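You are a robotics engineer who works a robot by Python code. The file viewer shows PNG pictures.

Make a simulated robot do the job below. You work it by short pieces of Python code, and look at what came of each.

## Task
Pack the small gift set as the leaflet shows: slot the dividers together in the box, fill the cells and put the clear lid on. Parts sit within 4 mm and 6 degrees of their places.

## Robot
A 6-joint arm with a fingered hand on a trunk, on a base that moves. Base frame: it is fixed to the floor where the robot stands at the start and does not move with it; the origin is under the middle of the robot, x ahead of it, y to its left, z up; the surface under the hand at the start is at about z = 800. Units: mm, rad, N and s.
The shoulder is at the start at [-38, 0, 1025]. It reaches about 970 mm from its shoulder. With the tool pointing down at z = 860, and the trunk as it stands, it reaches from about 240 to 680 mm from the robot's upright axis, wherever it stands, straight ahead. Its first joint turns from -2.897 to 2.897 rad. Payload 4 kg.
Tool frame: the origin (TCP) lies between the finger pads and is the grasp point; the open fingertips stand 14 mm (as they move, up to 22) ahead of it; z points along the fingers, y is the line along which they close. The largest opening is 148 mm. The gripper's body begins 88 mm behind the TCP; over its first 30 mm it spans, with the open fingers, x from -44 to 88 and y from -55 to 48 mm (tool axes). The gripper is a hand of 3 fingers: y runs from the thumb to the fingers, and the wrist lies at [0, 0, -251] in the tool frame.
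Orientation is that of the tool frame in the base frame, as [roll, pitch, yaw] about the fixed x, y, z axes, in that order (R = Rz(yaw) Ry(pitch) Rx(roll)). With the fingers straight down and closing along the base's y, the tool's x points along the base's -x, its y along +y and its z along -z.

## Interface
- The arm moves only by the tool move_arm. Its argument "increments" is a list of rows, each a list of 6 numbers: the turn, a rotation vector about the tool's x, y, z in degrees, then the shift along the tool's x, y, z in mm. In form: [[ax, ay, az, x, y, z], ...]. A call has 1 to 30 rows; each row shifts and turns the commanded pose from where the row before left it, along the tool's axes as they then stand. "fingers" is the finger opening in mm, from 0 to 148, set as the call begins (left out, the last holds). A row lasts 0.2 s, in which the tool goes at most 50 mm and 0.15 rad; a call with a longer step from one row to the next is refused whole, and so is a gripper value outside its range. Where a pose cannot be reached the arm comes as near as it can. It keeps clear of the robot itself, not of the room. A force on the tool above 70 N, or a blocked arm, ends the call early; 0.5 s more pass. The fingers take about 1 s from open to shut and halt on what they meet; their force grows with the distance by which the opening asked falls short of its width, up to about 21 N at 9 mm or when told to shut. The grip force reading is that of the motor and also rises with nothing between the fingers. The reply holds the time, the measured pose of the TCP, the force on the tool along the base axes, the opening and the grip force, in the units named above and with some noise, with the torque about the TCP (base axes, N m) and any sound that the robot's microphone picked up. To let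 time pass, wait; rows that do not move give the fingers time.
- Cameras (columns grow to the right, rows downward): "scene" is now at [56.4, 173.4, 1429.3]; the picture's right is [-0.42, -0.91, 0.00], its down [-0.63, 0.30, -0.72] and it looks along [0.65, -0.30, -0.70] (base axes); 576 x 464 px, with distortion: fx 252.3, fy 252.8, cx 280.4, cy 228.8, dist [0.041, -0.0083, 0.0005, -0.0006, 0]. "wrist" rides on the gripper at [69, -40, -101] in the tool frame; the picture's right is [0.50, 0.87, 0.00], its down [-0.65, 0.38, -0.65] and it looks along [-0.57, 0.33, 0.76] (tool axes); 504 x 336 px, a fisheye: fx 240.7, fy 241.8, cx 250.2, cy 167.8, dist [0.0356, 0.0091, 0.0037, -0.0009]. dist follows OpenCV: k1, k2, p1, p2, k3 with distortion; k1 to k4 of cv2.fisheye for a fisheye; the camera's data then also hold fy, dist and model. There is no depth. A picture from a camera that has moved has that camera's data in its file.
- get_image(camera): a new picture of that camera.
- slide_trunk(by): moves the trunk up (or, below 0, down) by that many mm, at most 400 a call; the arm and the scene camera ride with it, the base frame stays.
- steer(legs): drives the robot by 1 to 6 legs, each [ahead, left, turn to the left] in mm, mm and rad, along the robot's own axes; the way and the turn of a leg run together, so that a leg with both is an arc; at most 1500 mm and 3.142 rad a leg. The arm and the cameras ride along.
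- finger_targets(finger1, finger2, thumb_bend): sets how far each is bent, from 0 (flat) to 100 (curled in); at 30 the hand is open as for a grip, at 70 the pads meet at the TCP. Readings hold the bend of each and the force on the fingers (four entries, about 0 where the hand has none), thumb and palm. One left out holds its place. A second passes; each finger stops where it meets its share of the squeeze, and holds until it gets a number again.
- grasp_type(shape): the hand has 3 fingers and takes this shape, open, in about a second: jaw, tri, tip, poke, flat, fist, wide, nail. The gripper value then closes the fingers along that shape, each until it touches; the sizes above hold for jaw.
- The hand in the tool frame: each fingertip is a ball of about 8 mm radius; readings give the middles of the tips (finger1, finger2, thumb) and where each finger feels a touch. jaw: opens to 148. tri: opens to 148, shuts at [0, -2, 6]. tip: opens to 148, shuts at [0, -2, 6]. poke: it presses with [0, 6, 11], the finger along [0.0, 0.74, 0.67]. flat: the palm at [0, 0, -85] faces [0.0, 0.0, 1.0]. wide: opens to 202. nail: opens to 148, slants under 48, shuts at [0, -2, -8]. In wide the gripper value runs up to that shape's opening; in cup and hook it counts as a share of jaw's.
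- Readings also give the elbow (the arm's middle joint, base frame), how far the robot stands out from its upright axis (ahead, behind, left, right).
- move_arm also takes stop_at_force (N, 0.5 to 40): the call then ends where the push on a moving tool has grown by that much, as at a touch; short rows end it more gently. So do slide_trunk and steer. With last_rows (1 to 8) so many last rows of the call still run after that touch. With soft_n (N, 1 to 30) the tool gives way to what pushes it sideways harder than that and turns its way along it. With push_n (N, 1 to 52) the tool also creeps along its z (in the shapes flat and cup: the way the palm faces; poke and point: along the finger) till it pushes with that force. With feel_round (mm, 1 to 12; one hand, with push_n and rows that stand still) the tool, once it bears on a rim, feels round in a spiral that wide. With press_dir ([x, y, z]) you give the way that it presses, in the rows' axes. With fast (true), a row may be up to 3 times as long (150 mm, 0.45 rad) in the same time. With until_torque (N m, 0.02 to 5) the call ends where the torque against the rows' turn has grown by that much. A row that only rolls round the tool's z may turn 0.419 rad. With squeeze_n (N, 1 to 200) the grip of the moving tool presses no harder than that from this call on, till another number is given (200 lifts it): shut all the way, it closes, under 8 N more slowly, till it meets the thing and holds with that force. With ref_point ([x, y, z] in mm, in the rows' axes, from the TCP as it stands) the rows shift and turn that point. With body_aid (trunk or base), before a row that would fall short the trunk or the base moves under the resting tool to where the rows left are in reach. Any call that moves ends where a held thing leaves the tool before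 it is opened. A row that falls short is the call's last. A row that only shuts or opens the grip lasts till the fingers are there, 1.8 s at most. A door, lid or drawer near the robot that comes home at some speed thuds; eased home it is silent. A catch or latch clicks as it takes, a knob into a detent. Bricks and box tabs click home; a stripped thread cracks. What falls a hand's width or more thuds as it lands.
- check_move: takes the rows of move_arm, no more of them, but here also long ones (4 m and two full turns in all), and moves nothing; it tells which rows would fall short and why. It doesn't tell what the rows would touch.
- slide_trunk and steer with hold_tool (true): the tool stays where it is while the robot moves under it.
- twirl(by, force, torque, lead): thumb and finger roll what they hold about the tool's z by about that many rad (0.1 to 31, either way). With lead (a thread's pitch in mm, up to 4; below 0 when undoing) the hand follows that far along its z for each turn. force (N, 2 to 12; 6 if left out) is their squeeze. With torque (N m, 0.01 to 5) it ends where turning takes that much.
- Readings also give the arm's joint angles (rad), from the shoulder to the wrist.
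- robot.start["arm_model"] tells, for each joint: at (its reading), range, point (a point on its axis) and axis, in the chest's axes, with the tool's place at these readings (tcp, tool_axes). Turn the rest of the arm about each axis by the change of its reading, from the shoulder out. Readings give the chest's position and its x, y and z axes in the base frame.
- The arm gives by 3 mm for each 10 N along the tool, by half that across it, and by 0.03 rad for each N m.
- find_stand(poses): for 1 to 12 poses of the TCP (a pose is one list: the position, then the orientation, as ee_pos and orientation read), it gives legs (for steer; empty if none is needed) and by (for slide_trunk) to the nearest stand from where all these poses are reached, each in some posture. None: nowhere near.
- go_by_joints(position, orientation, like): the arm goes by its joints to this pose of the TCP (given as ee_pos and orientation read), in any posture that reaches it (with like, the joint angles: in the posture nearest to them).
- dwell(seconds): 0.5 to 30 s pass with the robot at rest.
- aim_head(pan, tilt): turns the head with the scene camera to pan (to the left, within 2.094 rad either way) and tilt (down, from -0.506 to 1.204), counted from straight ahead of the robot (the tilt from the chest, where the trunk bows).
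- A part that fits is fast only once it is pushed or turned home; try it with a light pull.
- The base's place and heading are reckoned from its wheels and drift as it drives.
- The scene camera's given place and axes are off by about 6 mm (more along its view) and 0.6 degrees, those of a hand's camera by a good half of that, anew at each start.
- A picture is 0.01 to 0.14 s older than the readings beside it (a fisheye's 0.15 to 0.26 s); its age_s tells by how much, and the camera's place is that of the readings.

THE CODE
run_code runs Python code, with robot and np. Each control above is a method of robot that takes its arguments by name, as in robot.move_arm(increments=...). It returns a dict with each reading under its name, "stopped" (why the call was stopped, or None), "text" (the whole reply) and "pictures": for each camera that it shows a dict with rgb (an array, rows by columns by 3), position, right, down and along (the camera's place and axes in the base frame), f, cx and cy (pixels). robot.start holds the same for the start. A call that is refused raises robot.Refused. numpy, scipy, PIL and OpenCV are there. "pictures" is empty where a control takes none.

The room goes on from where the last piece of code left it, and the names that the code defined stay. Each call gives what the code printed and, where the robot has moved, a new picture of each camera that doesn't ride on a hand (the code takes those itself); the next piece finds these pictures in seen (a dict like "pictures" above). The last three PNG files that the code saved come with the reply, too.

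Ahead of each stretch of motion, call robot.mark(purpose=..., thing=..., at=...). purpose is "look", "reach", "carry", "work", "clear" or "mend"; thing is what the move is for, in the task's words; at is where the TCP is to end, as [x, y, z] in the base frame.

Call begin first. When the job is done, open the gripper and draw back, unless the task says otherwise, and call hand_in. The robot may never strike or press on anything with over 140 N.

Request:
begin()

```text
The code runs in /workdir/runs/start0.
t: 0.0
ee_pos: [260.5, -332.9, 1130.1]
orientation: [-3.142, 0.0, -3.141]
ft_force: [0.2, -0.5, 0.1]
ft_torque: [0.0, -0.01, -0.04]
width: 147.7
finger_force: 0.1
shape: jaw
bend: [30.0, 30.0, 30.0]
finger forces: [0.1, 0.0, 0.0, 0.0, 0.0, 0.0]
fingertips: [[71.3, 40.5, 6.0], [-70.8, 41.6, 6.0], [-0.5, -81.4, 6.3]]
joint angles: [0.972, 0.049, 0.0, 1.539, 0.157, 1.447, -2.553]
elbow: [63.0, -47.3, 1382.9]
trunk travel left (down, up): [-175.0, 142.0]
robot x, y, heading: [-1.6, -0.0, -0.002]
stands out: [343.0, 313.0, 359.0, 423.0]
chest position: [-68.6, -0.2, 1031.5]
chest axes: [[0.9823, 0.0, -0.1875], [0.0, 1.0, 0.0], [0.1875, 0.0, 0.9823]]
head pan, tilt: [-0.438, 0.77]
at 0 s; pictures: scene
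```

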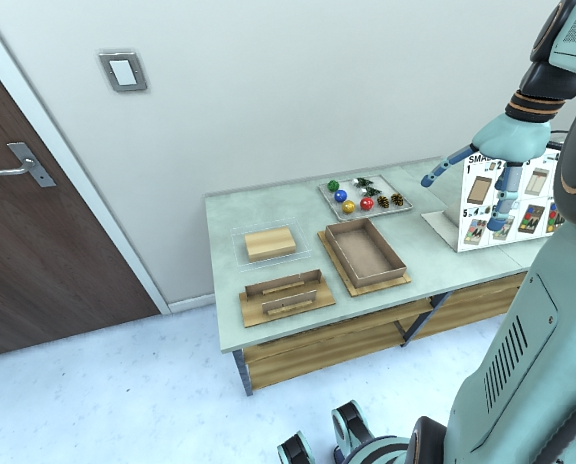

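```python
import cv2
from PIL import Image
print(robot.start.keys())
for k,v in robot.start.items():
    if k not in ('pictures','text'): print(k, v)
p=robot.start['pictures']['scene']
print({k:v for k,v in p.items() if k!='rgb'})
r=robot.get_image(camera='wrist')
w=r['pictures']['wrist']
print({k:v for k,v in w.items() if k!='rgb'})
def up(rgb,box=None,s=3,name='a.png'):
    im=Image.fromarray(rgb)
    if box: im=im.crop(box)
    im=im.resize((int(im.width*s),int(im.height*s)),Image.BICUBIC); im.save(name)
up(w['rgb'],None,2.5,'w.png')
up(p['rgb'],(200,150,440,340),5,'s1.png')
up(p['rgb'],(410,120,576,280),6,'s2.png')
```

```text
dict_keys(['stopped', 'text', 't', 'ee_pos', 'orientation', 'ft_force', 'ft_torque', 'width', 'finger_force', 'shape', 'bend', 'finger forces', 'fingertips', 'joint angles', 'elbow', 'trunk travel left (down, up)', 'robot x, y, heading', 'stands out', 'chest position', 'chest axes', 'head pan, tilt', 'pictures', 'arm_model'])
stopped None
t 0.0
ee_pos [260.5, -332.9, 1130.1]
orientation [-3.142, 0.0, -3.141]
ft_force [0.2, -0.5, 0.1]
ft_torque [0.0, -0.01, -0.04]
width 147.7
finger_force 0.1
shape jaw
bend [30.0, 30.0, 30.0]
finger forces [0.1, 0.0, 0.0, 0.0, 0.0, 0.0]
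fingertips [[71.3, 40.5, 6.0], [-70.8, 41.6, 6.0], [-0.5, -81.4, 6.3]]
joint angles [0.972, 0.049, 0.0, 1.539, 0.157, 1.447, -2.553]
elbow [63.0, -47.3, 1382.9]
trunk travel left (down, up) [-175.0, 142.0]
robot x, y, heading [-1.6, -0.0, -0.002]
stands out [343.0, 313.0, 359.0, 423.0]
chest position [-68.6, -0.2, 1031.5]
chest axes [[0.9823, 0.0, -0.1875], [0.0, 1.0, 0.0], [0.1875, 0.0, 0.9823]]
head pan, tilt [-0.438, 0.77]
arm_model {'at': [0.97145, 0.04887, 0.0, 1.53938, 0.15691, 1.4474, -2.55359], 'range': [[-2.86234, 2.86234], [-1.46608, 2.05949], [0.0, 0.0], [0.03491, 2.56563], [-2.86234, 2.86234], [-2.00713, 2.00713], [-3.00197, 3.00197]], 'point': [[30.0, 0.0, -167.5], [30.0, 0.0, 0.0], [33.1, -4.5, 112.2], [61.7, -46.4, 372.1], [124.5, -138.3, 408.2], [257.0, -332.3, 404.1], [270.2, -332.3, 335.4]], 'axis': [[0.0, 0.0, -1.0], [0.8257, 0.5641, 0.0], [0.0, 0.0, 0.0], [0.8257, 0.5641, 0.0], [0.564, -0.8256, -0.0173], [0.8171, 0.5549, 0.1563], [0.1879, -0.0001, -0.9822]], 'slides': [False, False, False, False, False, False, False], 'tcp': [304.1, -332.4, 157.9], 'tool_axes': [[-0.9822, -0.0002, -0.1879], [-0.0002, 1.0, -0.0002], [0.1879, -0.0001, -0.9822]]}
{'position': array([  56.4,  173.4, 1429.3]), 'right': array([-0.4242, -0.9056,  0.    ]), 'down': array([-0.6303,  0.2953, -0.718 ]), 'along': array([ 0.6502, -0.3046, -0.696 ]), 'f': 252.3, 'cx': 280.4, 'cy': 228.8, 'fy': 252.8, 'dist': array([ 0.041 , -0.0083,  0.0005, -0.0006,  0.    ]), 'model': 'radial', 'age_s': 0.04}
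{'position': array([ 191. , -370.7, 1228.7]), 'right': array([-4.998e-01,  8.661e-01,  2.000e-04]), 'down': array([0.6558, 0.3782, 0.6534]), 'along': array([ 0.5658,  0.3267, -0.757 ]), 'f': 240.7, 'cx': 250.2, 'cy': 167.8, 'fy': 241.8, 'dist': array([ 0.0356,  0.0091,  0.0037, -0.0009]), 'model': 'fisheye', 'age_s': 0.231}
at 0 s; pictures: w.png, s1.png, s2.png
```

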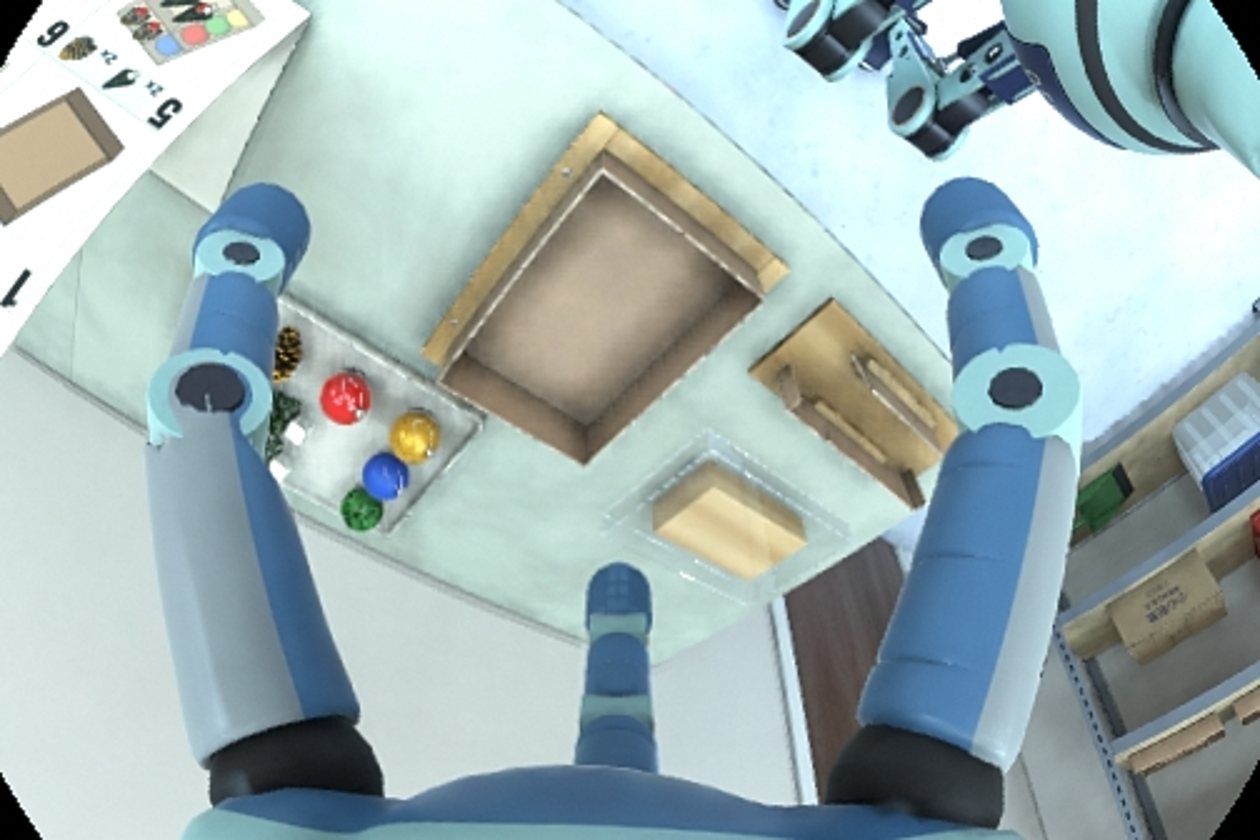

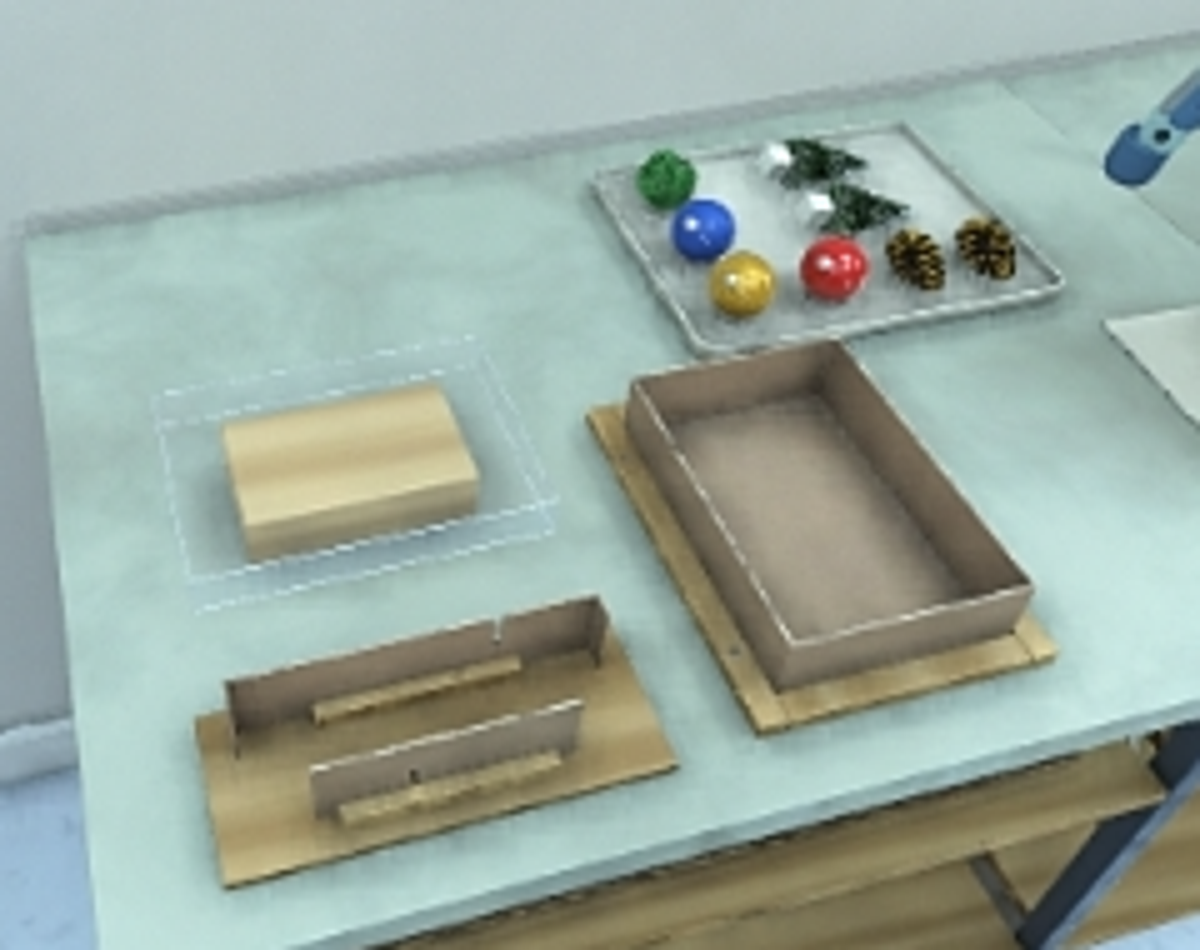

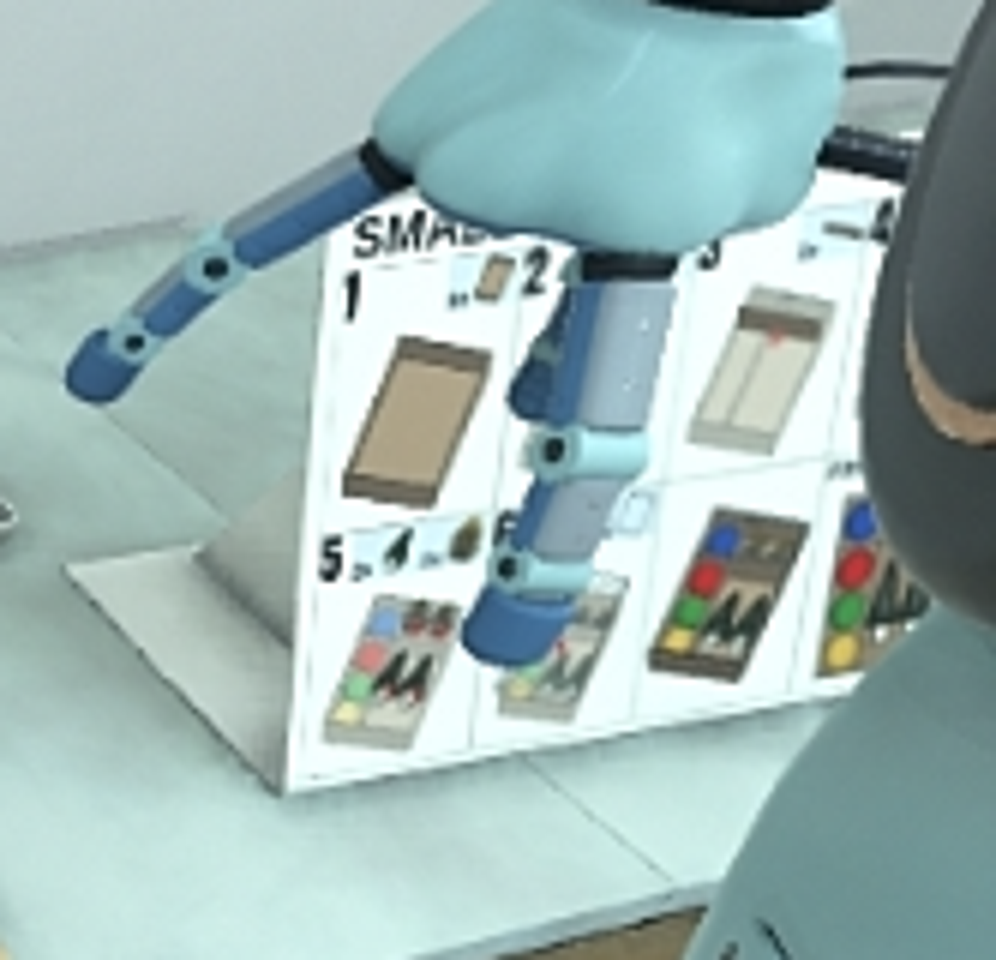

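```python
from scipy.spatial.transform import Rotation as Rot
def K(p): return np.array([[p['f'],0,p['cx']],[0,p['fy'],p['cy']],[0,0,1.]])
def Rc(p): 
    R=np.array([p['right'],p['down'],p['along']]).T
    u,s,vt=np.linalg.svd(R); return u@vt
def ray(p,uv):
    uv=np.array(uv,float).reshape(-1,1,2)
    if p['model']=='fisheye':
        xd=(uv[:,0,0]-p['cx'])/p['f']; yd=(uv[:,0,1]-p['cy'])/p['fy']
        td=np.hypot(xd,yd); t=td.copy(); k=p['dist']
        for _ in range(20):
            t=td/(1+k[0]*t**2+k[1]*t**4+k[2]*t**6+k[3]*t**8)
        d=np.c_[np.sin(t)*xd/np.maximum(td,1e-9),np.sin(t)*yd/np.maximum(td,1e-9),np.cos(t)]
    else:
        n=cv2.undistortPoints(uv,K(p),np.array(p['dist'])).reshape(-1,2)
        d=np.c_[n,np.ones(len(n))]
    d=d@Rc(p).T
    return d/np.linalg.norm(d,axis=1,keepdims=True)
def onz(p,uv,z):
    d=ray(p,uv); o=np.array(p['position'])
    return o+d*((z-o[2])/d[:,2:3])
def proj(p,P):
    P=np.array(P,float).reshape(-1,3)
    c=(P-p['position'])@Rc(p)
    if p['model']=='fisheye':
        r=np.hypot(c[:,0],c[:,1]); t=np.arctan2(r,c[:,2]); k=p['dist']
        td=t*(1+k[0]*t**2+k[1]*t**4+k[2]*t**6+k[3]*t**8)
        return np.c_[p['f']*td*c[:,0]/np.maximum(r,1e-9)+p['cx'],p['fy']*td*c[:,1]/np.maximum(r,1e-9)+p['cy']]
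    else:
        return cv2.projectPoints(c.reshape(-1,1,3),np.zeros(3),np.zeros(3),K(p),np.array(p['dist']))[0].reshape(-1,2)
def tri(obs):
    A=np.zeros((3,3));b=np.zeros(3)
    for p,uv in obs:
        d=ray(p,uv)[0]; M=np.eye(3)-np.outer(d,d); A+=M;b+=M@p['position']
    X=np.linalg.solve(A,b)
    return X,[np.round(proj(p,X)[0]-np.array(uv),1) for p,uv in obs]
np.set_printoptions(precision=1,suppress=True)
S0=p;W0=w
def s1(u,v): return (200+(u+.5)/5-.5,150+(v+.5)/5-.5)
def wv(u,v): return ((u+.5)/2.5-.5,(v+.5)/2.5-.5)
prs={'box near-left top':((793,645),(762,297)),'box near-right top':((1031,587),(604,167)),'box far-right':((838,340),(441,382)),'box far-left':((634,383),(585,464)),
'base NL':((760,733),(789,270)),'base NR':((1056,655),(601,113)),'gold':((742,284),(415,436)),'red':((834,268),(345,397)),'blue':((703,230),(386,476)),'green':((666,179),(362,508)),
'rack NR':((677,768),(832,298)),}
for k,(a,b) in prs.items(): print(k,*tri([(S0,s1(*a)),(W0,wv(*b))]))
print('leaflet BL',onz(S0,(410+287/6,120+795/6),800), onz(S0,(410+830/6,120+700/6),800))
print('table',onz(S0,[(205,196),(222,351),(480,281)],800))
def ortho(p,x0,x1,y0,y1,z,s=3,name=None,grid=20):
    # picture: up=+x, right=-y
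    xs=np.arange(x1,x0,-1/s); ys=np.arange(y1,y0,-1/s)
    Y,X=np.meshgrid(ys,xs)
    uv=proj(p,np.c_[X.ravel(),Y.ravel(),np.full(X.size,z)]).astype(np.float32).reshape(*X.shape,2)
    im=cv2.remap(p['rgb'],uv[...,0],uv[...,1],cv2.INTER_CUBIC)
    im=np.ascontiguousarray(im)
    if grid:
        for x in range(int(np.ceil(x0/grid))*grid,int(x1),grid):
            r=int((x1-x)*s); cv2.line(im,(0,r),(8,r),(255,0,0),1); cv2.putText(im,str(x),(10,r+4),0,0.4,(255,0,0),1)
            for y in range(int(np.ceil(y0/grid))*grid,int(y1),grid):
                c=int((y1-y)*s); cv2.circle(im,(c,r),1,(255,0,255),-1)
        for y in range(int(np.ceil(y0/grid))*grid,int(y1),grid):
            c=int((y1-y)*s); cv2.line(im,(c,0),(c,8),(255,0,0),1); cv2.putText(im,str(y),(c-14,20),0,0.4,(255,0,0),1)
    if name: Image.fromarray(im).save(name)
    return im
ortho(S0,200,850,-500,300,800,1.6,'o1.png',50)
ortho(W0,200,850,-500,300,800,1.6,'o2.png',50)
```

```text
box near-left top [ 323.6 -184.1  858.4] [array([0.7, 1. ]), array([-0.7,  1.6])]
box near-right top [ 298.3 -325.9  860.9] [array([0.9, 1. ]), array([-0.8,  2. ])]
box far-right [ 505.3 -358.3  864.6] [array([0.3, 0.9]), array([-0.7,  1.4])]
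box far-left [ 532.5 -216.5  858.9] [array([0.3, 0.9]), array([-0.6,  1.2])]
base NL [ 306.7 -159.3  815.5] [array([0.4, 0.6]), array([-0.4,  0.8])]
base NR [ 276.6 -341.3  817.4] [array([0.6, 0.6]), array([-0.4,  1.1])]
gold [ 604.8 -359.7  836.3] [array([0.3, 1.4]), array([-1.,  2.])]
red [ 591.6 -432.6  836.9] [array([0.3, 1.2]), array([-0.9,  1.8])]
blue [ 672.4 -371.5  836.8] [array([0.2, 1.2]), array([-0.8,  1.6])]
green [ 742.4 -384.2  835. ] [array([0.1, 1.5]), array([-1. ,  1.9])]
rack NR [ 309.5 -109.1  809.6] [array([0.6, 0.9]), array([-0.5,  1.2])]
leaflet BL [[ 303.2 -572.9  800. ]] [[ 227.6 -903.4  800. ]]
table [[ 951.3   96.9  800. ]
 [ 326.6  199.8  800. ]
 [ 202.  -534.8  800. ]]
at 0 s; pictures: o1.png, o2.png
```

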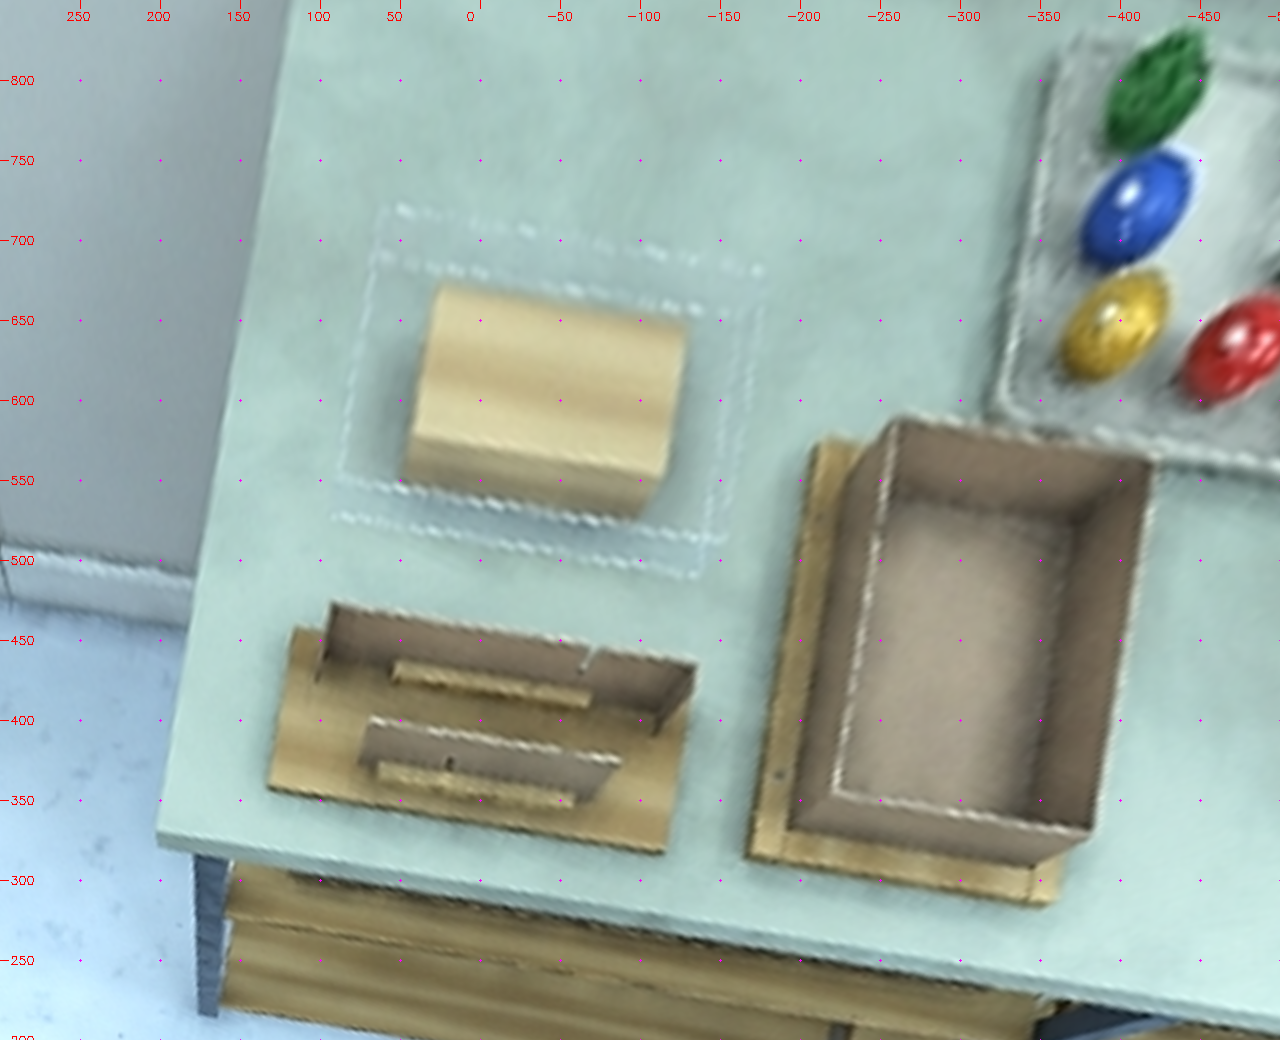

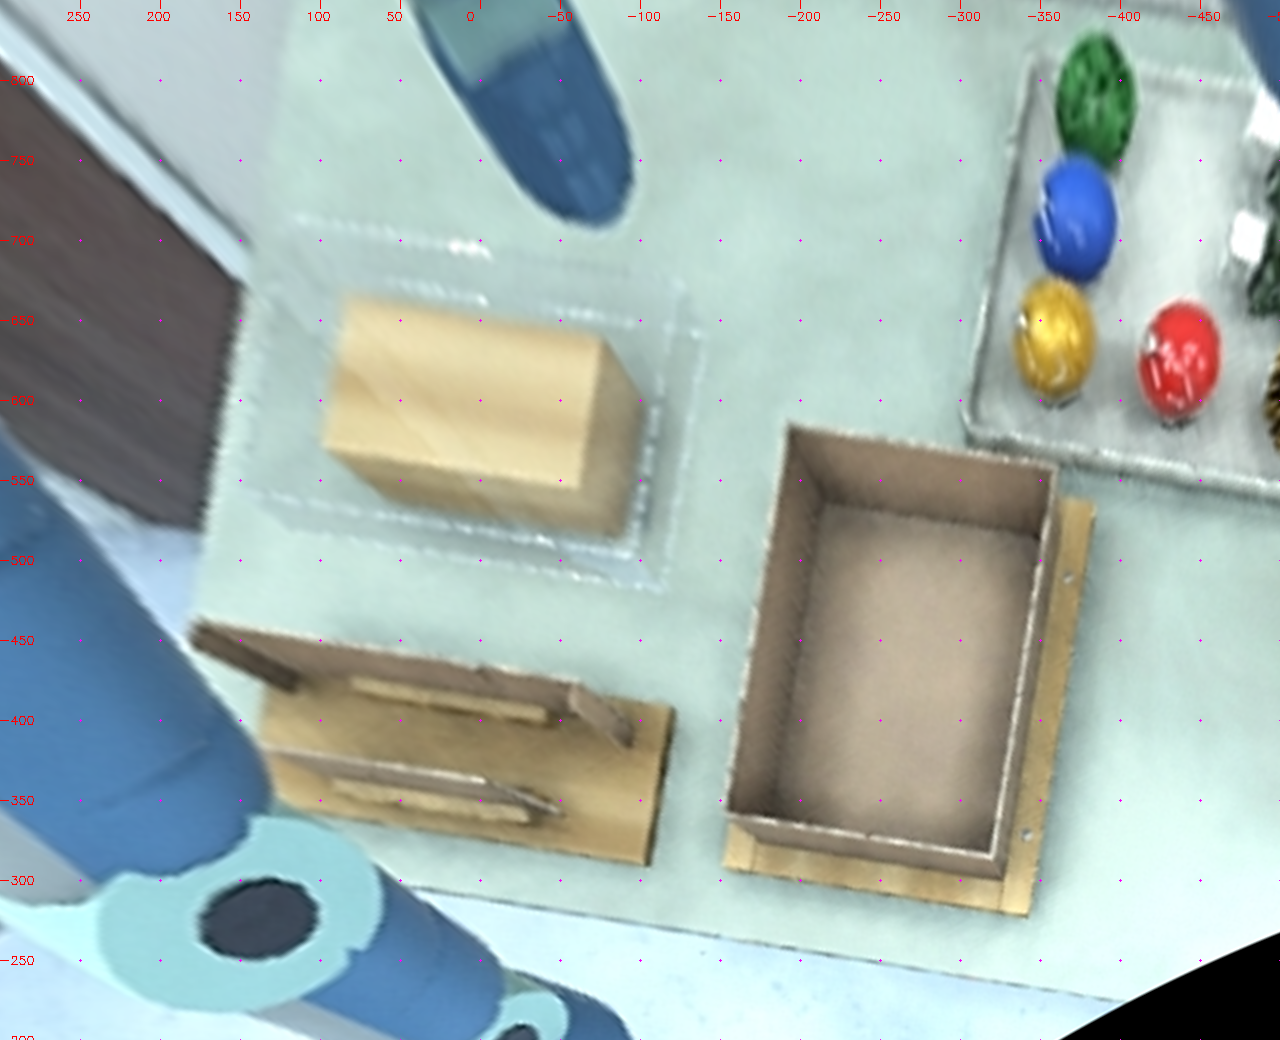

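```python
def s2(u,v): return (410+(u+.5)/6-.5,120+(v+.5)/6-.5)
for k,(a,b) in {'1':((352,297),(18,290)),'5':((331,560),(165,113)),'BL':((287,795),(310,14)),'cone':((466,540),(77,47))}.items(): print(k,*tri([(S0,s2(*a)),(W0,wv(*b))]))
for k,a in {'tree1':(815,160),'tree2':(860,208),'cone1':(916,259),'cone2':(986,248)}.items(): print(k,onz(S0,s1(*a),828))
down=[-3.1416,0,-3.1416]
for ps in ([[742,-384,830]],[[730,-520,830]],[[580,-20,850],[355,0,850],[415,-270,830]],[[580,-20,850],[355,0,850],[415,-270,830],[742,-384,830],[730,-520,830],[570,-580,830]]):
    print(robot.find_stand(poses=[q+down for q in ps])['text'])
```

```text
1 [ 412.9 -587.1 1037.6] [array([-0. ,  0.9]), array([-1.2,  1.7])]
5 [ 351.8 -577.1  926.2] [array([0.3, 0.4]), array([-0.3,  1. ])]
BL [ 296.8 -550.9  818.9] [array([0.2, 0.2]), array([-0.1,  0.4])]
cone [ 332.7 -647.6  928.1] [array([0.5, 0.5]), array([-0.3,  1.3])]
tree1 [[ 729.5 -524.6  828. ]]
tree2 [[ 658.9 -513.7  828. ]]
cone1 [[ 588.1 -508.7  828. ]]
cone2 [[ 576.  -566.2  828. ]]
legs: None
by: None
legs: None
by: None
legs: [[75.0, 0.0, 0.0]]
by: 0.0
legs: None
by: None
at 0 s; pictures: scene
```

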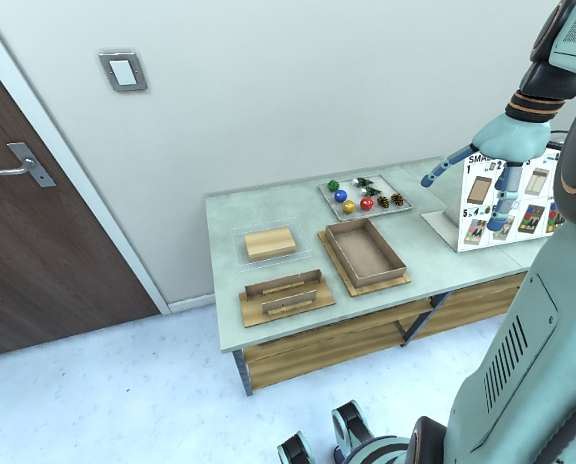

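```python
up(S0['rgb'],(200,280,576,464),3.2,'s1.png')
print('wheel tips',onz(S0,[(345,402),(290,434)],150), onz(S0,[(345,402),(290,434)],0))
print('leg foot',onz(S0,[(249,395),(404,346)],0))
for ps in ([[580,-20,850]],[[355,0,850]],[[415,-270,830]],[[600,-360,830]],[[670,-370,830]],[[590,-510,830]],[[660,-510,830]]):
    for yaw in (-3.1416,1.57,0,-1.57):
        print(ps,yaw,robot.find_stand(poses=[q+[-3.1416,0,yaw] for q in ps])['text'].replace('\n',' '))
```

```text
wheel tips [[ 186.7 -189.1  150. ]
 [ 192.4   67.8  150. ]] [[ 202.  -231.6    0. ]
 [ 208.3   55.4    0. ]]
leg foot [[ 419.5  169.5    0. ]
 [ 277.4 -673.9    0. ]]
[[580, -20, 850]] -3.1416 legs: [[75.0, 0.0, 0.0]] by: 0.0
[[580, -20, 850]] 1.57 legs: [[75.0, 0.0, 0.0]] by: 0.0
[[580, -20, 850]] 0 legs: [[75.0, 0.0, 0.0]] by: 0.0
[[580, -20, 850]] -1.57 legs: [[75.0, -75.0, 0.0]] by: 0.0
[[355, 0, 850]] -3.1416 legs: [] by: 0.0
[[355, 0, 850]] 1.57 legs: [] by: 0.0
[[355, 0, 850]] 0 legs: [] by: 0.0
[[355, 0, 850]] -1.57 legs: [[0.0, -75.0, 0.0]] by: 0.0
[[415, -270, 830]] -3.1416 legs: [] by: 0.0
[[415, -270, 830]] 1.57 legs: [] by: 0.0
[[415, -270, 830]] 0 legs: [] by: 0.0
[[415, -270, 830]] -1.57 legs: [] by: 0.0
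[[600, -360, 830]] -3.1416 legs: [[75.0, -75.0, 0.0]] by: 100.0
[[600, -360, 830]] 1.57 legs: [[75.0, -75.0, 0.0]] by: 100.0
[[600, -360, 830]] 0 legs: [[75.0, -75.0, 0.0]] by: 100.0
[[600, -360, 830]] -1.57 legs: [[75.0, -75.0, 0.0]] by: 100.0
[[670, -370, 830]] -3.1416 legs: [[75.0, -75.0, 0.0]] by: 100.0
[[670, -370, 830]] 1.57 legs: [[75.0, -75.0, 0.0]] by: 100.0
[[670, -370, 830]] 0 legs: [[75.0, -75.0, 0.0]] by: 100.0
[[670, -370, 830]] -1.57 legs: [[75.0, -75.0, 0.0]] by: 100.0
[[590, -510, 830]] -3.1416 legs: [[0.0, -450.0, 0.0]] by: 100.0
[[590, -510, 830]] 1.57 legs: [[0.0, -450.0, 0.0]] by: 100.0
[[590, -510, 830]] 0 legs: [[0.0, -450.0, 0.0]] by: 100.0
[[590, -510, 830]] -1.57 legs: [[0.0, -450.0, 0.0]] by: 100.0
[[660, -510, 830]] -3.1416 legs: [[0.0, -525.0, 0.0]] by: 100.0
[[660, -510, 830]] 1.57 legs: [[0.0, -525.0, 0.0]] by: 100.0
[[660, -510, 830]] 0 legs: [[0.0, -525.0, 0.0]] by: 100.0
[[660, -510, 830]] -1.57 legs: [[0.0, -375.0, 0.0], [0.0, 0.0, 1.047]] by: 100.0
at 0 s; pictures: scene, s1.png
```

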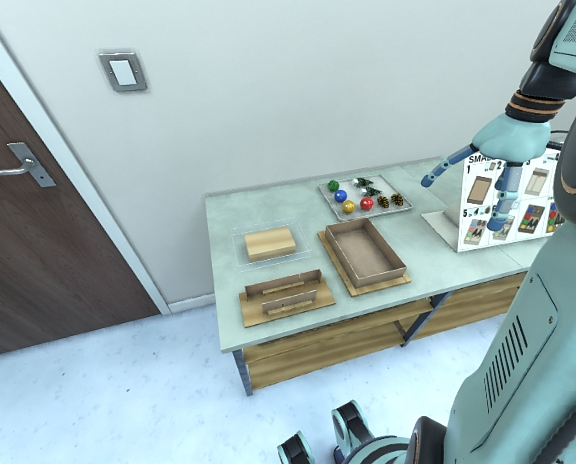

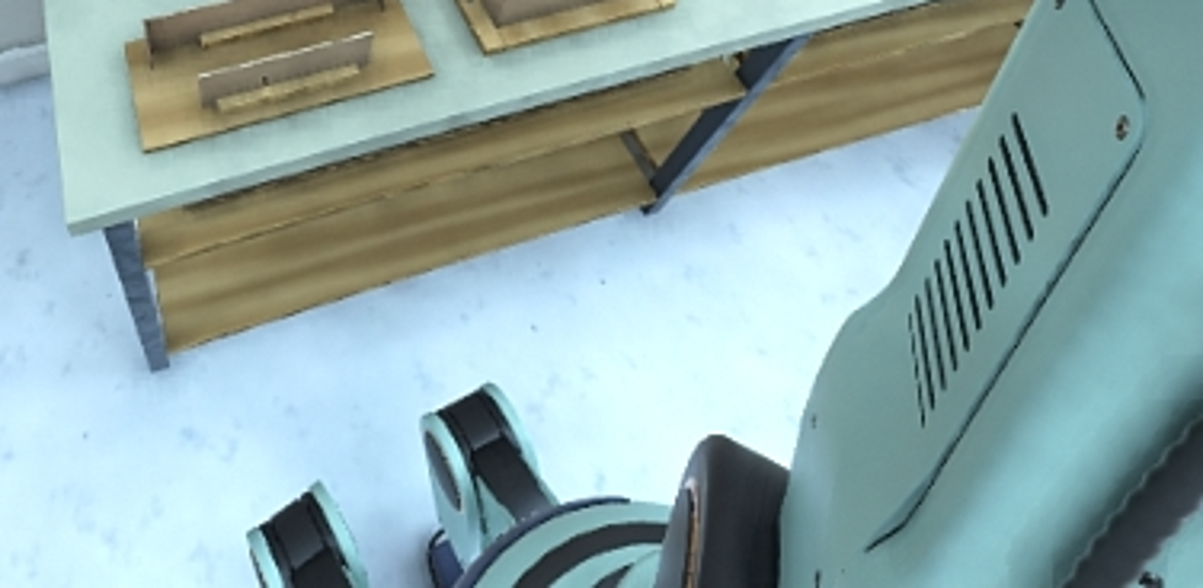

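```python
from scipy.optimize import least_squares
AM=robot.start['arm_model']
ST=dict(robot.start)
def RM(o): return Rot.from_euler('xyz',o).as_matrix()
def Rdown(yaw_deg):
    # yaw 0 = start orientation (tool y along +y, tool x along -x); + = turn left seen from above
    return Rot.from_euler('z',yaw_deg,degrees=True).as_matrix()@np.diag([-1.,1,-1])
def fk(q,cp=None,ca=None):
    cp=np.array(ST['chest position'] if cp is None else cp); ca=np.array(ST['chest axes'] if ca is None else ca).T
    R=np.eye(3);t=np.zeros(3)
    for i in range(7):
        a=np.array(AM['axis'][i]); 
        if np.linalg.norm(a)<.1: continue
        Ri=Rot.from_rotvec(a/np.linalg.norm(a)*(q[i]-AM['at'][i])).as_matrix(); pt=np.array(AM['point'][i])
        t=t+R@(pt-Ri@pt); R=R@Ri
    P=R@np.array(AM['tcp'])+t; RR=R@np.array(AM['tool_axes']).T
    return cp+ca@P, ca@RR
lo=np.array([r[0] for r in AM['range']]);hi=np.array([r[1] for r in AM['range']]);idx=[0,1,3,4,5,6]
def ik(P,R,q0=None,cp=None,ca=None):
    q0=np.array(ST['joint angles'] if q0 is None else q0,float)
    def f(x):
        q=np.zeros(7);q[idx]=x;p_,r_=fk(q,cp,ca)
        return np.r_[p_-P,300*Rot.from_matrix(r_@R.T).as_rotvec()]
    s=least_squares(f,np.clip(q0[idx],lo[idx]+1e-3,hi[idx]-1e-3),bounds=(lo[idx],hi[idx]))
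    q=np.zeros(7);q[idx]=s.x;return q,np.linalg.norm(s.fun)
print(fk(ST['joint angles']))
def inc(P0,R0,P1,R1):
    return list(np.degrees(Rot.from_matrix(R0.T@R1).as_rotvec()))+list(R0.T@(np.array(P1)-P0))
P0=np.array(ST['ee_pos']);R0=RM(ST['orientation'])
for P in ([580,-20,850],[640,-20,850],[680,-20,850],[355,0,850],[415,-270,830]):
  for yaw in (0,90,-90):
    q,e=ik(np.array(P),Rdown(yaw)); print(P,yaw,np.round(q,2).tolist(),round(e,1))
for P in ([580,-20,850],[640,-20,850]):
    print(robot.check_move(increments=[inc(P0,R0,P,R0)])['text'])
```

```text
(array([ 259.7, -332.9, 1129.7]), array([[-1.,  0.,  0.],
       [ 0.,  1., -0.],
       [-0., -0., -1.]]))
[580, -20, 850] 0 [0.03, 0.65, 0.0, 1.28, 0.01, 1.03, -1.61] 0.0
[580, -20, 850] 90 [-0.02, 0.64, 0.0, 1.31, -0.1, 1.0, -3.0] 33.5
[580, -20, 850] -90 [0.03, 0.65, 0.0, 1.28, 0.01, 1.03, -0.04] 0.0
[640, -20, 850] 0 [0.03, 0.85, 0.0, 0.88, 0.01, 1.22, -1.6] 0.0
[640, -20, 850] 90 [-0.02, 0.82, 0.0, 0.94, -0.08, 1.18, -3.0] 37.7
[640, -20, 850] -90 [0.03, 0.85, 0.0, 0.88, 0.01, 1.22, -0.03] 0.0
[680, -20, 850] 0 [0.03, 1.13, 0.0, 0.3, 0.01, 1.52, -1.6] 0.0
[680, -20, 850] 90 [-0.02, 1.0, 0.0, 0.57, -0.07, 1.36, -3.0] 41.7
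[680, -20, 850] -90 [0.03, 1.13, 0.0, 0.3, 0.01, 1.52, -0.03] 0.0
[355, 0, 850] 0 [-0.0, 0.17, 0.0, 2.18, -0.0, 0.6, -1.57] 0.0
[355, 0, 850] 90 [-0.05, 0.17, 0.0, 2.19, -0.09, 0.6, -3.0] 15.4
[355, 0, 850] -90 [-0.0, 0.17, 0.0, 2.18, -0.0, 0.6, 0.0] 0.0
[415, -270, 830] 0 [0.55, 0.49, 0.0, 1.71, 0.14, 0.79, -2.22] 0.0
[415, -270, 830] 90 [0.37, 0.42, 0.0, 1.95, -0.45, 0.48, -3.0] 105.1
[415, -270, 830] -90 [0.55, 0.49, 0.0, 1.71, 0.14, 0.79, -0.65] 0.0
every row is in reach
fingertips at the last pose, as now bent (base frame): [[509.0, 21.0, 842.0], [651.0, 21.0, 843.0], [580.0, -102.0, 843.0]]
every row is in reach
fingertips at the last pose, as now bent (base frame): [[569.0, 21.0, 842.0], [711.0, 21.0, 843.0], [640.0, -102.0, 843.0]]
at 0 s; pictures: scene
```

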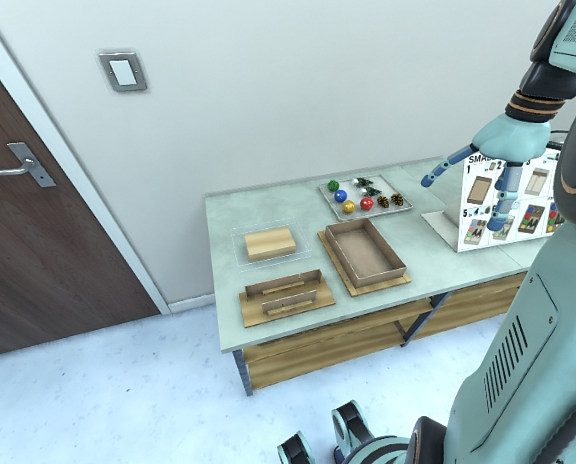

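```python
for P in ([700,0,830],[730,0,830],[760,0,830],[800,0,830],[850,0,830],[260,0,830],[220,0,900]):
    print(P,robot.check_move(increments=[inc(P0,R0,P,R0)])['text'].split('fingertips')[0])
for ps in ([[742,-384,840]],[[730,-520,840]],[[700,-384,840]],[[560,-20,850]],[[520,-20,850]]):
    for o in ([-3.1416,0,-3.1416],list(Rot.from_matrix(Rot.from_euler('y',-20,degrees=True).as_matrix()@Rdown(0)).as_euler('xyz'))):
        print(ps,np.round(o,2),robot.find_stand(poses=[q+[float(x) for x in o] for q in ps])['text'].replace('\n',' '))
```

```text
[700, 0, 830] would fall short: row 1 (row 1: the arm is stretched; short by 24.0 mm and 0.0 rad; no clear posture reaches the last pose from here; it does with the base 100.0 mm ahead and 0.0 to the left; it does with the tool turned by [0.367, -0.367, 0.0] rad about the base axes; with body_aid the robot looks for a place from which the rows are in reach)

[730, 0, 830] would fall short: row 1 (row 1: the arm is stretched; short by 69.0 mm and 0.0 rad; no clear posture reaches the last pose from here; it does with the base 100.0 mm ahead and 0.0 to the left; it does with the tool turned by [0.0, -0.524, 0.0] rad about the base axes; with body_aid the robot looks for a place from which the rows are in reach)

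[760, 0, 830] would fall short: row 1 (row 1: the arm is stretched; short by 113.0 mm and 0.0 rad; no clear posture reaches the last pose from here; it does with the base 200.0 mm ahead and 0.0 to the left; it does with the tool turned by [0.0, -0.524, 0.0] rad about the base axes; with body_aid the robot looks for a place from which the rows are in reach)

[800, 0, 830] would fall short: row 1 (row 1: the arm is stretched; short by 169.0 mm and 0.0 rad; no clear posture reaches the last pose from here; it does with the base 200.0 mm ahead and 0.0 to the left; with body_aid the robot looks for a place from which the rows are in reach)

[850, 0, 830] would fall short: row 1 (row 1: the arm is stretched; short by 235.0 mm and 0.0 rad; no clear posture reaches the last pose from here; it does with the base 300.0 mm ahead and 0.0 to the left; with body_aid the robot looks for a place from which the rows are in reach)

[260, 0, 830] every row is in reach

[220, 0, 900] would fall short: row 1 (row 1: the arm would meet the robot's body; short by 218.0 mm and 0.0 rad; another posture of the arm reaches the last pose; with body_aid the robot looks for a place from which the rows are in reach)

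[[742, -384, 840]] [-3.1  0.  -3.1] legs: None by: None
[[742, -384, 840]] [3.1 0.3 3.1] legs: [[75.0, -75.0, 0.0]] by: 100.0
[[730, -520, 840]] [-3.1  0.  -3.1] legs: None by: None
[[730, -520, 840]] [3.1 0.3 3.1] legs: [[0.0, -450.0, 0.0]] by: 100.0
[[700, -384, 840]] [-3.1  0.  -3.1] legs: [[75.0, -75.0, 0.0], [0.0, 0.0, 1.571]] by: 100.0
[[700, -384, 840]] [3.1 0.3 3.1] legs: [[75.0, -75.0, 0.0]] by: 100.0
[[560, -20, 850]] [-3.1  0.  -3.1] legs: [[75.0, 0.0, 0.0]] by: 0.0
[[560, -20, 850]] [3.1 0.3 3.1] legs: [] by: 0.0
[[520, -20, 850]] [-3.1  0.  -3.1] legs: [] by: 0.0
[[520, -20, 850]] [3.1 0.3 3.1] legs: [] by: 0.0
at 0 s; pictures: scene
```

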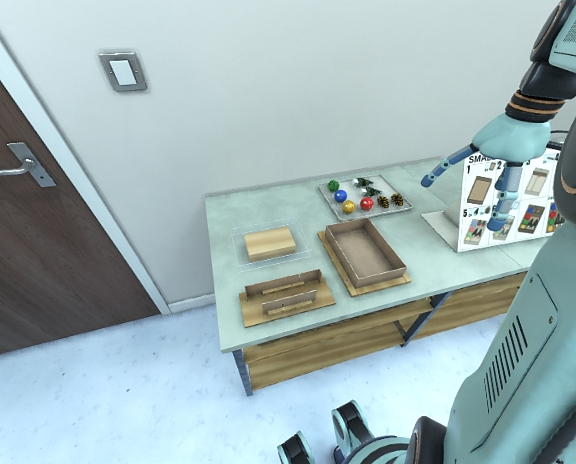

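```python
up(W0['rgb'],(280,0,504,130),5,'w.png')
up(S0['rgb'],(260,380,480,464),5,'s1.png')
for z in (900,800,700,600,500):
    print(z,onz(S0,[(345,455),(362,442),(385,436),(420,418)],z)[:,:2].tolist().__repr__()[:0], np.round(onz(S0,[(345,455),(362,442),(385,436),(420,418)],z)[:,:2]).tolist(), np.round(onz(W0,[wv(1003,20),wv(1030,75),wv(1080,130),wv(1160,152),wv(935,158),wv(835,80)],z)[:,:2]).tolist())
```

```text
900  [[55.0, 64.0], [56.0, 30.0], [47.0, -8.0], [40.0, -77.0]] [[85.0, -194.0], [96.0, -159.0], [95.0, -105.0], [58.0, -39.0], [173.0, -173.0], [175.0, -252.0]]
800  [[55.0, 43.0], [56.0, 3.0], [45.0, -42.0], [37.0, -125.0]] [[53.0, -141.0], [67.0, -94.0], [65.0, -24.0], [17.0, 62.0], [168.0, -113.0], [170.0, -215.0]]
700  [[54.0, 22.0], [56.0, -24.0], [43.0, -77.0], [34.0, -172.0]] [[21.0, -87.0], [39.0, -29.0], [36.0, 57.0], [-24.0, 162.0], [162.0, -53.0], [165.0, -179.0]]
600  [[54.0, 1.0], [56.0, -51.0], [41.0, -111.0], [31.0, -220.0]] [[-11.0, -33.0], [10.0, 35.0], [7.0, 138.0], [-64.0, 263.0], [157.0, 7.0], [160.0, -143.0]]
500  [[54.0, -19.0], [56.0, -78.0], [39.0, -145.0], [28.0, -267.0]] [[-43.0, 20.0], [-19.0, 100.0], [-23.0, 219.0], [-105.0, 364.0], [151.0, 67.0], [155.0, -107.0]]
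at 0 s; pictures: w.png, s1.png
```

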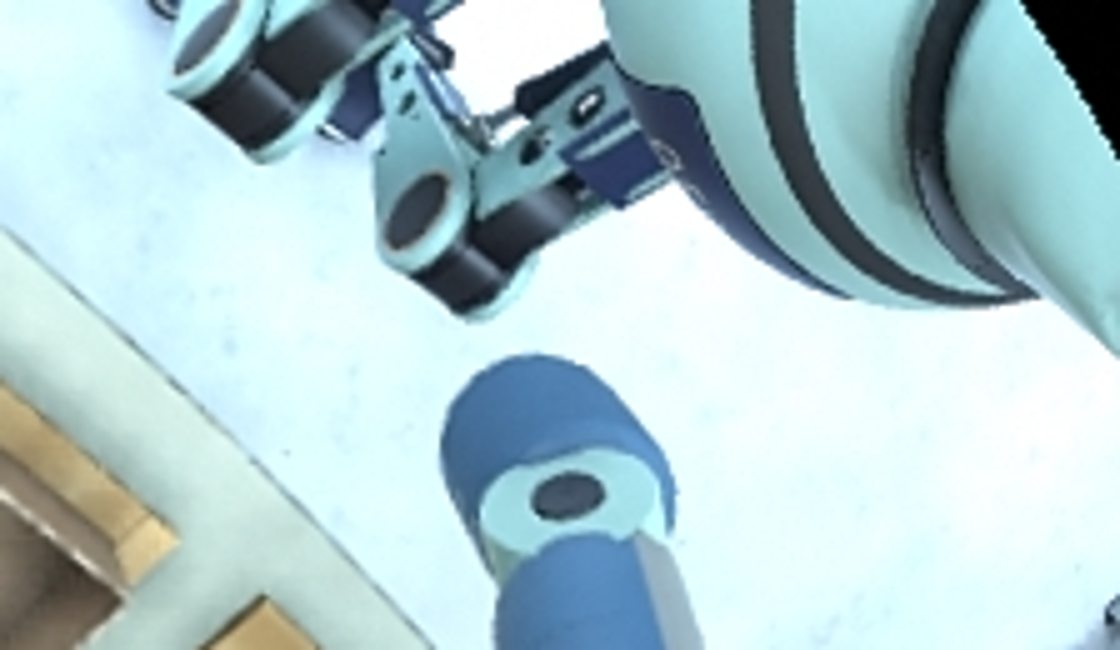

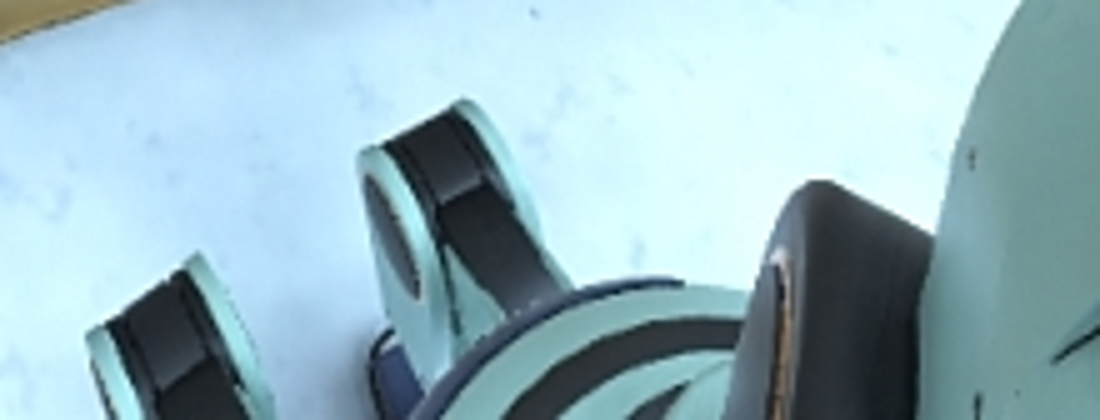

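```python
th=np.radians(-9.4); n_=np.array([np.cos(th),np.sin(th)]); l_=np.array([-np.sin(th),np.cos(th)])
print('frame u',np.array([419.5,169.5])@n_,np.array([277.4,-673.9])@n_,'edge u',np.array([326.6,199.8])@n_,np.array([202,-534.8])@n_)
items={'tree1':(730,-525,830),'green':(742,-384,835),'green up':(730,-384,900),'cone2':(576,-566,830),'lid':(580,-20,850),'long':(400,0,850),'short':(355,-5,850),'ball near':(343,-212,840),'ball near up':(343,-212,920),'tree place':(365,-305,830),'tree place up':(365,-305,920),'box':(415,-270,920)}
for (u,v) in ((140,-320),(145,-380)):
    print('stand',u,v)
    for k,(x,y,z) in items.items():
        rel=np.array([np.array([x,y])@n_-u,np.array([x,y])@l_-v,z])
        q,e=ik(rel,Rdown(-60)); print('  ',k,rel,np.round(q,2).tolist(),round(e,1))
```

```text
frame u 386.1832711941687 383.74048358440257 edge u 289.5819407249601 286.6343012514274
stand 140 -320
   tree1 [665.9 -78.7 830. ] [0.11, 1.03, 0.0, 0.58, 0.02, 1.35, -0.64] 0.0
   green [654.8  62.3 835. ] [-0.09, 0.94, 0.0, 0.74, -0.02, 1.27, -0.43] 0.0
   green up [642.9  60.4 900. ] [-0.09, 0.83, 0.0, 0.77, -0.02, 1.35, -0.43] 0.0
   cone2 [ 520.7 -144.3  830. ] [0.26, 0.58, 0.0, 1.49, 0.06, 0.89, -0.82] 0.0
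   lid [435.5 395.  850. ] [-0.72, 0.69, 0.0, 1.29, -0.14, 1.03, 0.26] 0.0
   long [254.6 385.3 850. ] [-0.95, 0.42, 0.0, 1.87, -0.22, 0.76, 0.58] 0.0
   short [211. 373. 850.] [-1.01, 0.36, 0.0, 1.99, -0.25, 0.7, 0.67] 0.0
   ball near [233.  166.9 840. ] [-0.58, 0.08, 0.0, 2.42, -0.22, 0.49, 0.24] 0.0
   ball near up [233.  166.9 920. ] [-0.61, -0.11, 0.0, 2.34, -0.16, 0.76, 0.19] 0.0
   tree place [269.9  78.7 830. ] [-0.26, 0.09, 0.0, 2.43, -0.11, 0.45, -0.16] 0.0
   tree place up [269.9  78.7 920. ] [-0.28, -0.13, 0.0, 2.34, -0.08, 0.75, -0.2] 0.0
   box [313.5 121.4 920. ] [-0.36, -0.0, 0.0, 2.18, -0.09, 0.79, -0.1] 0.0
stand 145 -380
   tree1 [660.9 -18.7 830. ] [0.03, 0.97, 0.0, 0.7, 0.01, 1.28, -0.55] 0.0
   green [649.8 122.3 835. ] [-0.18, 0.96, 0.0, 0.7, -0.04, 1.29, -0.34] 0.0
   green up [637.9 120.4 900. ] [-0.19, 0.85, 0.0, 0.74, -0.04, 1.37, -0.33] 0.0
   cone2 [515.7 -84.3 830. ] [0.16, 0.54, 0.0, 1.57, 0.04, 0.85, -0.7] 0.0
   lid [430.5 455.  850. ] [-0.79, 0.81, 0.0, 1.07, -0.15, 1.13, 0.32] 0.0
   long [249.6 445.3 850. ] [-1.03, 0.53, 0.0, 1.69, -0.22, 0.84, 0.64] 0.0
   short [206. 433. 850.] [-1.09, 0.47, 0.0, 1.82, -0.24, 0.78, 0.73] 0.0
   ball near [228.  226.9 840. ] [-0.74, 0.16, 0.0, 2.33, -0.25, 0.53, 0.42] 0.0
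   ball near up [228.  226.9 920. ] [-0.77, -0.02, 0.0, 2.25, -0.19, 0.78, 0.37] 0.0
   tree place [264.9 138.7 830. ] [-0.45, 0.13, 0.0, 2.38, -0.18, 0.47, 0.08] 0.0
   tree place up [264.9 138.7 920. ] [-0.47, -0.09, 0.0, 2.3, -0.12, 0.76, 0.03] 0.0
   box [308.5 181.4 920. ] [-0.52, 0.05, 0.0, 2.12, -0.13, 0.81, 0.08] 0.0
at 0 s; pictures: none, as the robot has not moved
```

```python
def upd(r):
    global ST
    for k,v in r.items():
        if k not in('pictures',): ST[k]=v
    return r
def show(r):
    print({k:r.get(k) for k in ('stopped','t','ee_pos','orientation','ft_force','ft_torque','width','finger_force','bend','finger forces','fingertips')})
    if 'sound' in r['text'].lower() or r['stopped']: print(r['text'])
u,v=142,-340
d=u*n_+v*l_
c,s=np.cos(-th/2),np.sin(-th/2)
leg=[float(c*d[0]-s*d[1]),float(s*d[0]+c*d[1]),float(th)]
hp=d+260.5*n_-333*l_
print(d,leg,hp)
robot.mark(purpose='reach',thing='box, dividers and ornaments (work stand)',at=[float(hp[0]),float(hp[1]),1130])
r=upd(robot.steer(legs=[leg])); print(r['text'])
W1=robot.get_image(camera='wrist')['pictures']['wrist']
up(W1['rgb'],None,3,'w.png')
```

```text
[  84.6 -358.6] [113.66341599394727, -350.4919797435982, -0.16406094968746698] [ 287.2 -729.7]
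t: 7.0
ee_pos: [285.9, -622.2, 1129.1]
orientation: [3.14, 0.001, 3.023]
ft_force: [-0.5, 0.9, 0.1]
ft_torque: [0.0, -0.01, -0.01]
width: 147.7
finger_force: 0.1
shape: jaw
bend: [30.0, 30.0, 30.0]
finger forces: [0.0, 0.0, 0.0, 0.0, 0.0, 0.0]
fingertips: [[71.3, 40.5, 6.0], [-70.8, 41.6, 6.0], [-0.5, -81.4, 6.3]]
joint angles: [0.972, 0.049, 0.0, 1.539, 0.157, 1.447, -2.553]
elbow: [123.8, -313.6, 1384.1]
trunk travel left (down, up): [-175.0, 142.0]
robot x, y, heading: [69.2, -261.0, -0.118]
stands out: [343.0, 313.0, 359.0, 423.0]
chest position: [-1.4, -252.2, 1030.1]
chest axes: [[0.9753, -0.117, -0.1875], [0.1192, 0.9929, 0.0], [0.1861, -0.0223, 0.9823]]
head pan, tilt: [-0.438, 0.77]
stops so far: 1
stopped in leg 1: the robot was blocked (the scanner: something stands in the base's way); the commanded pose is now the measured one
at 7 s; pictures: scene, w.png
```

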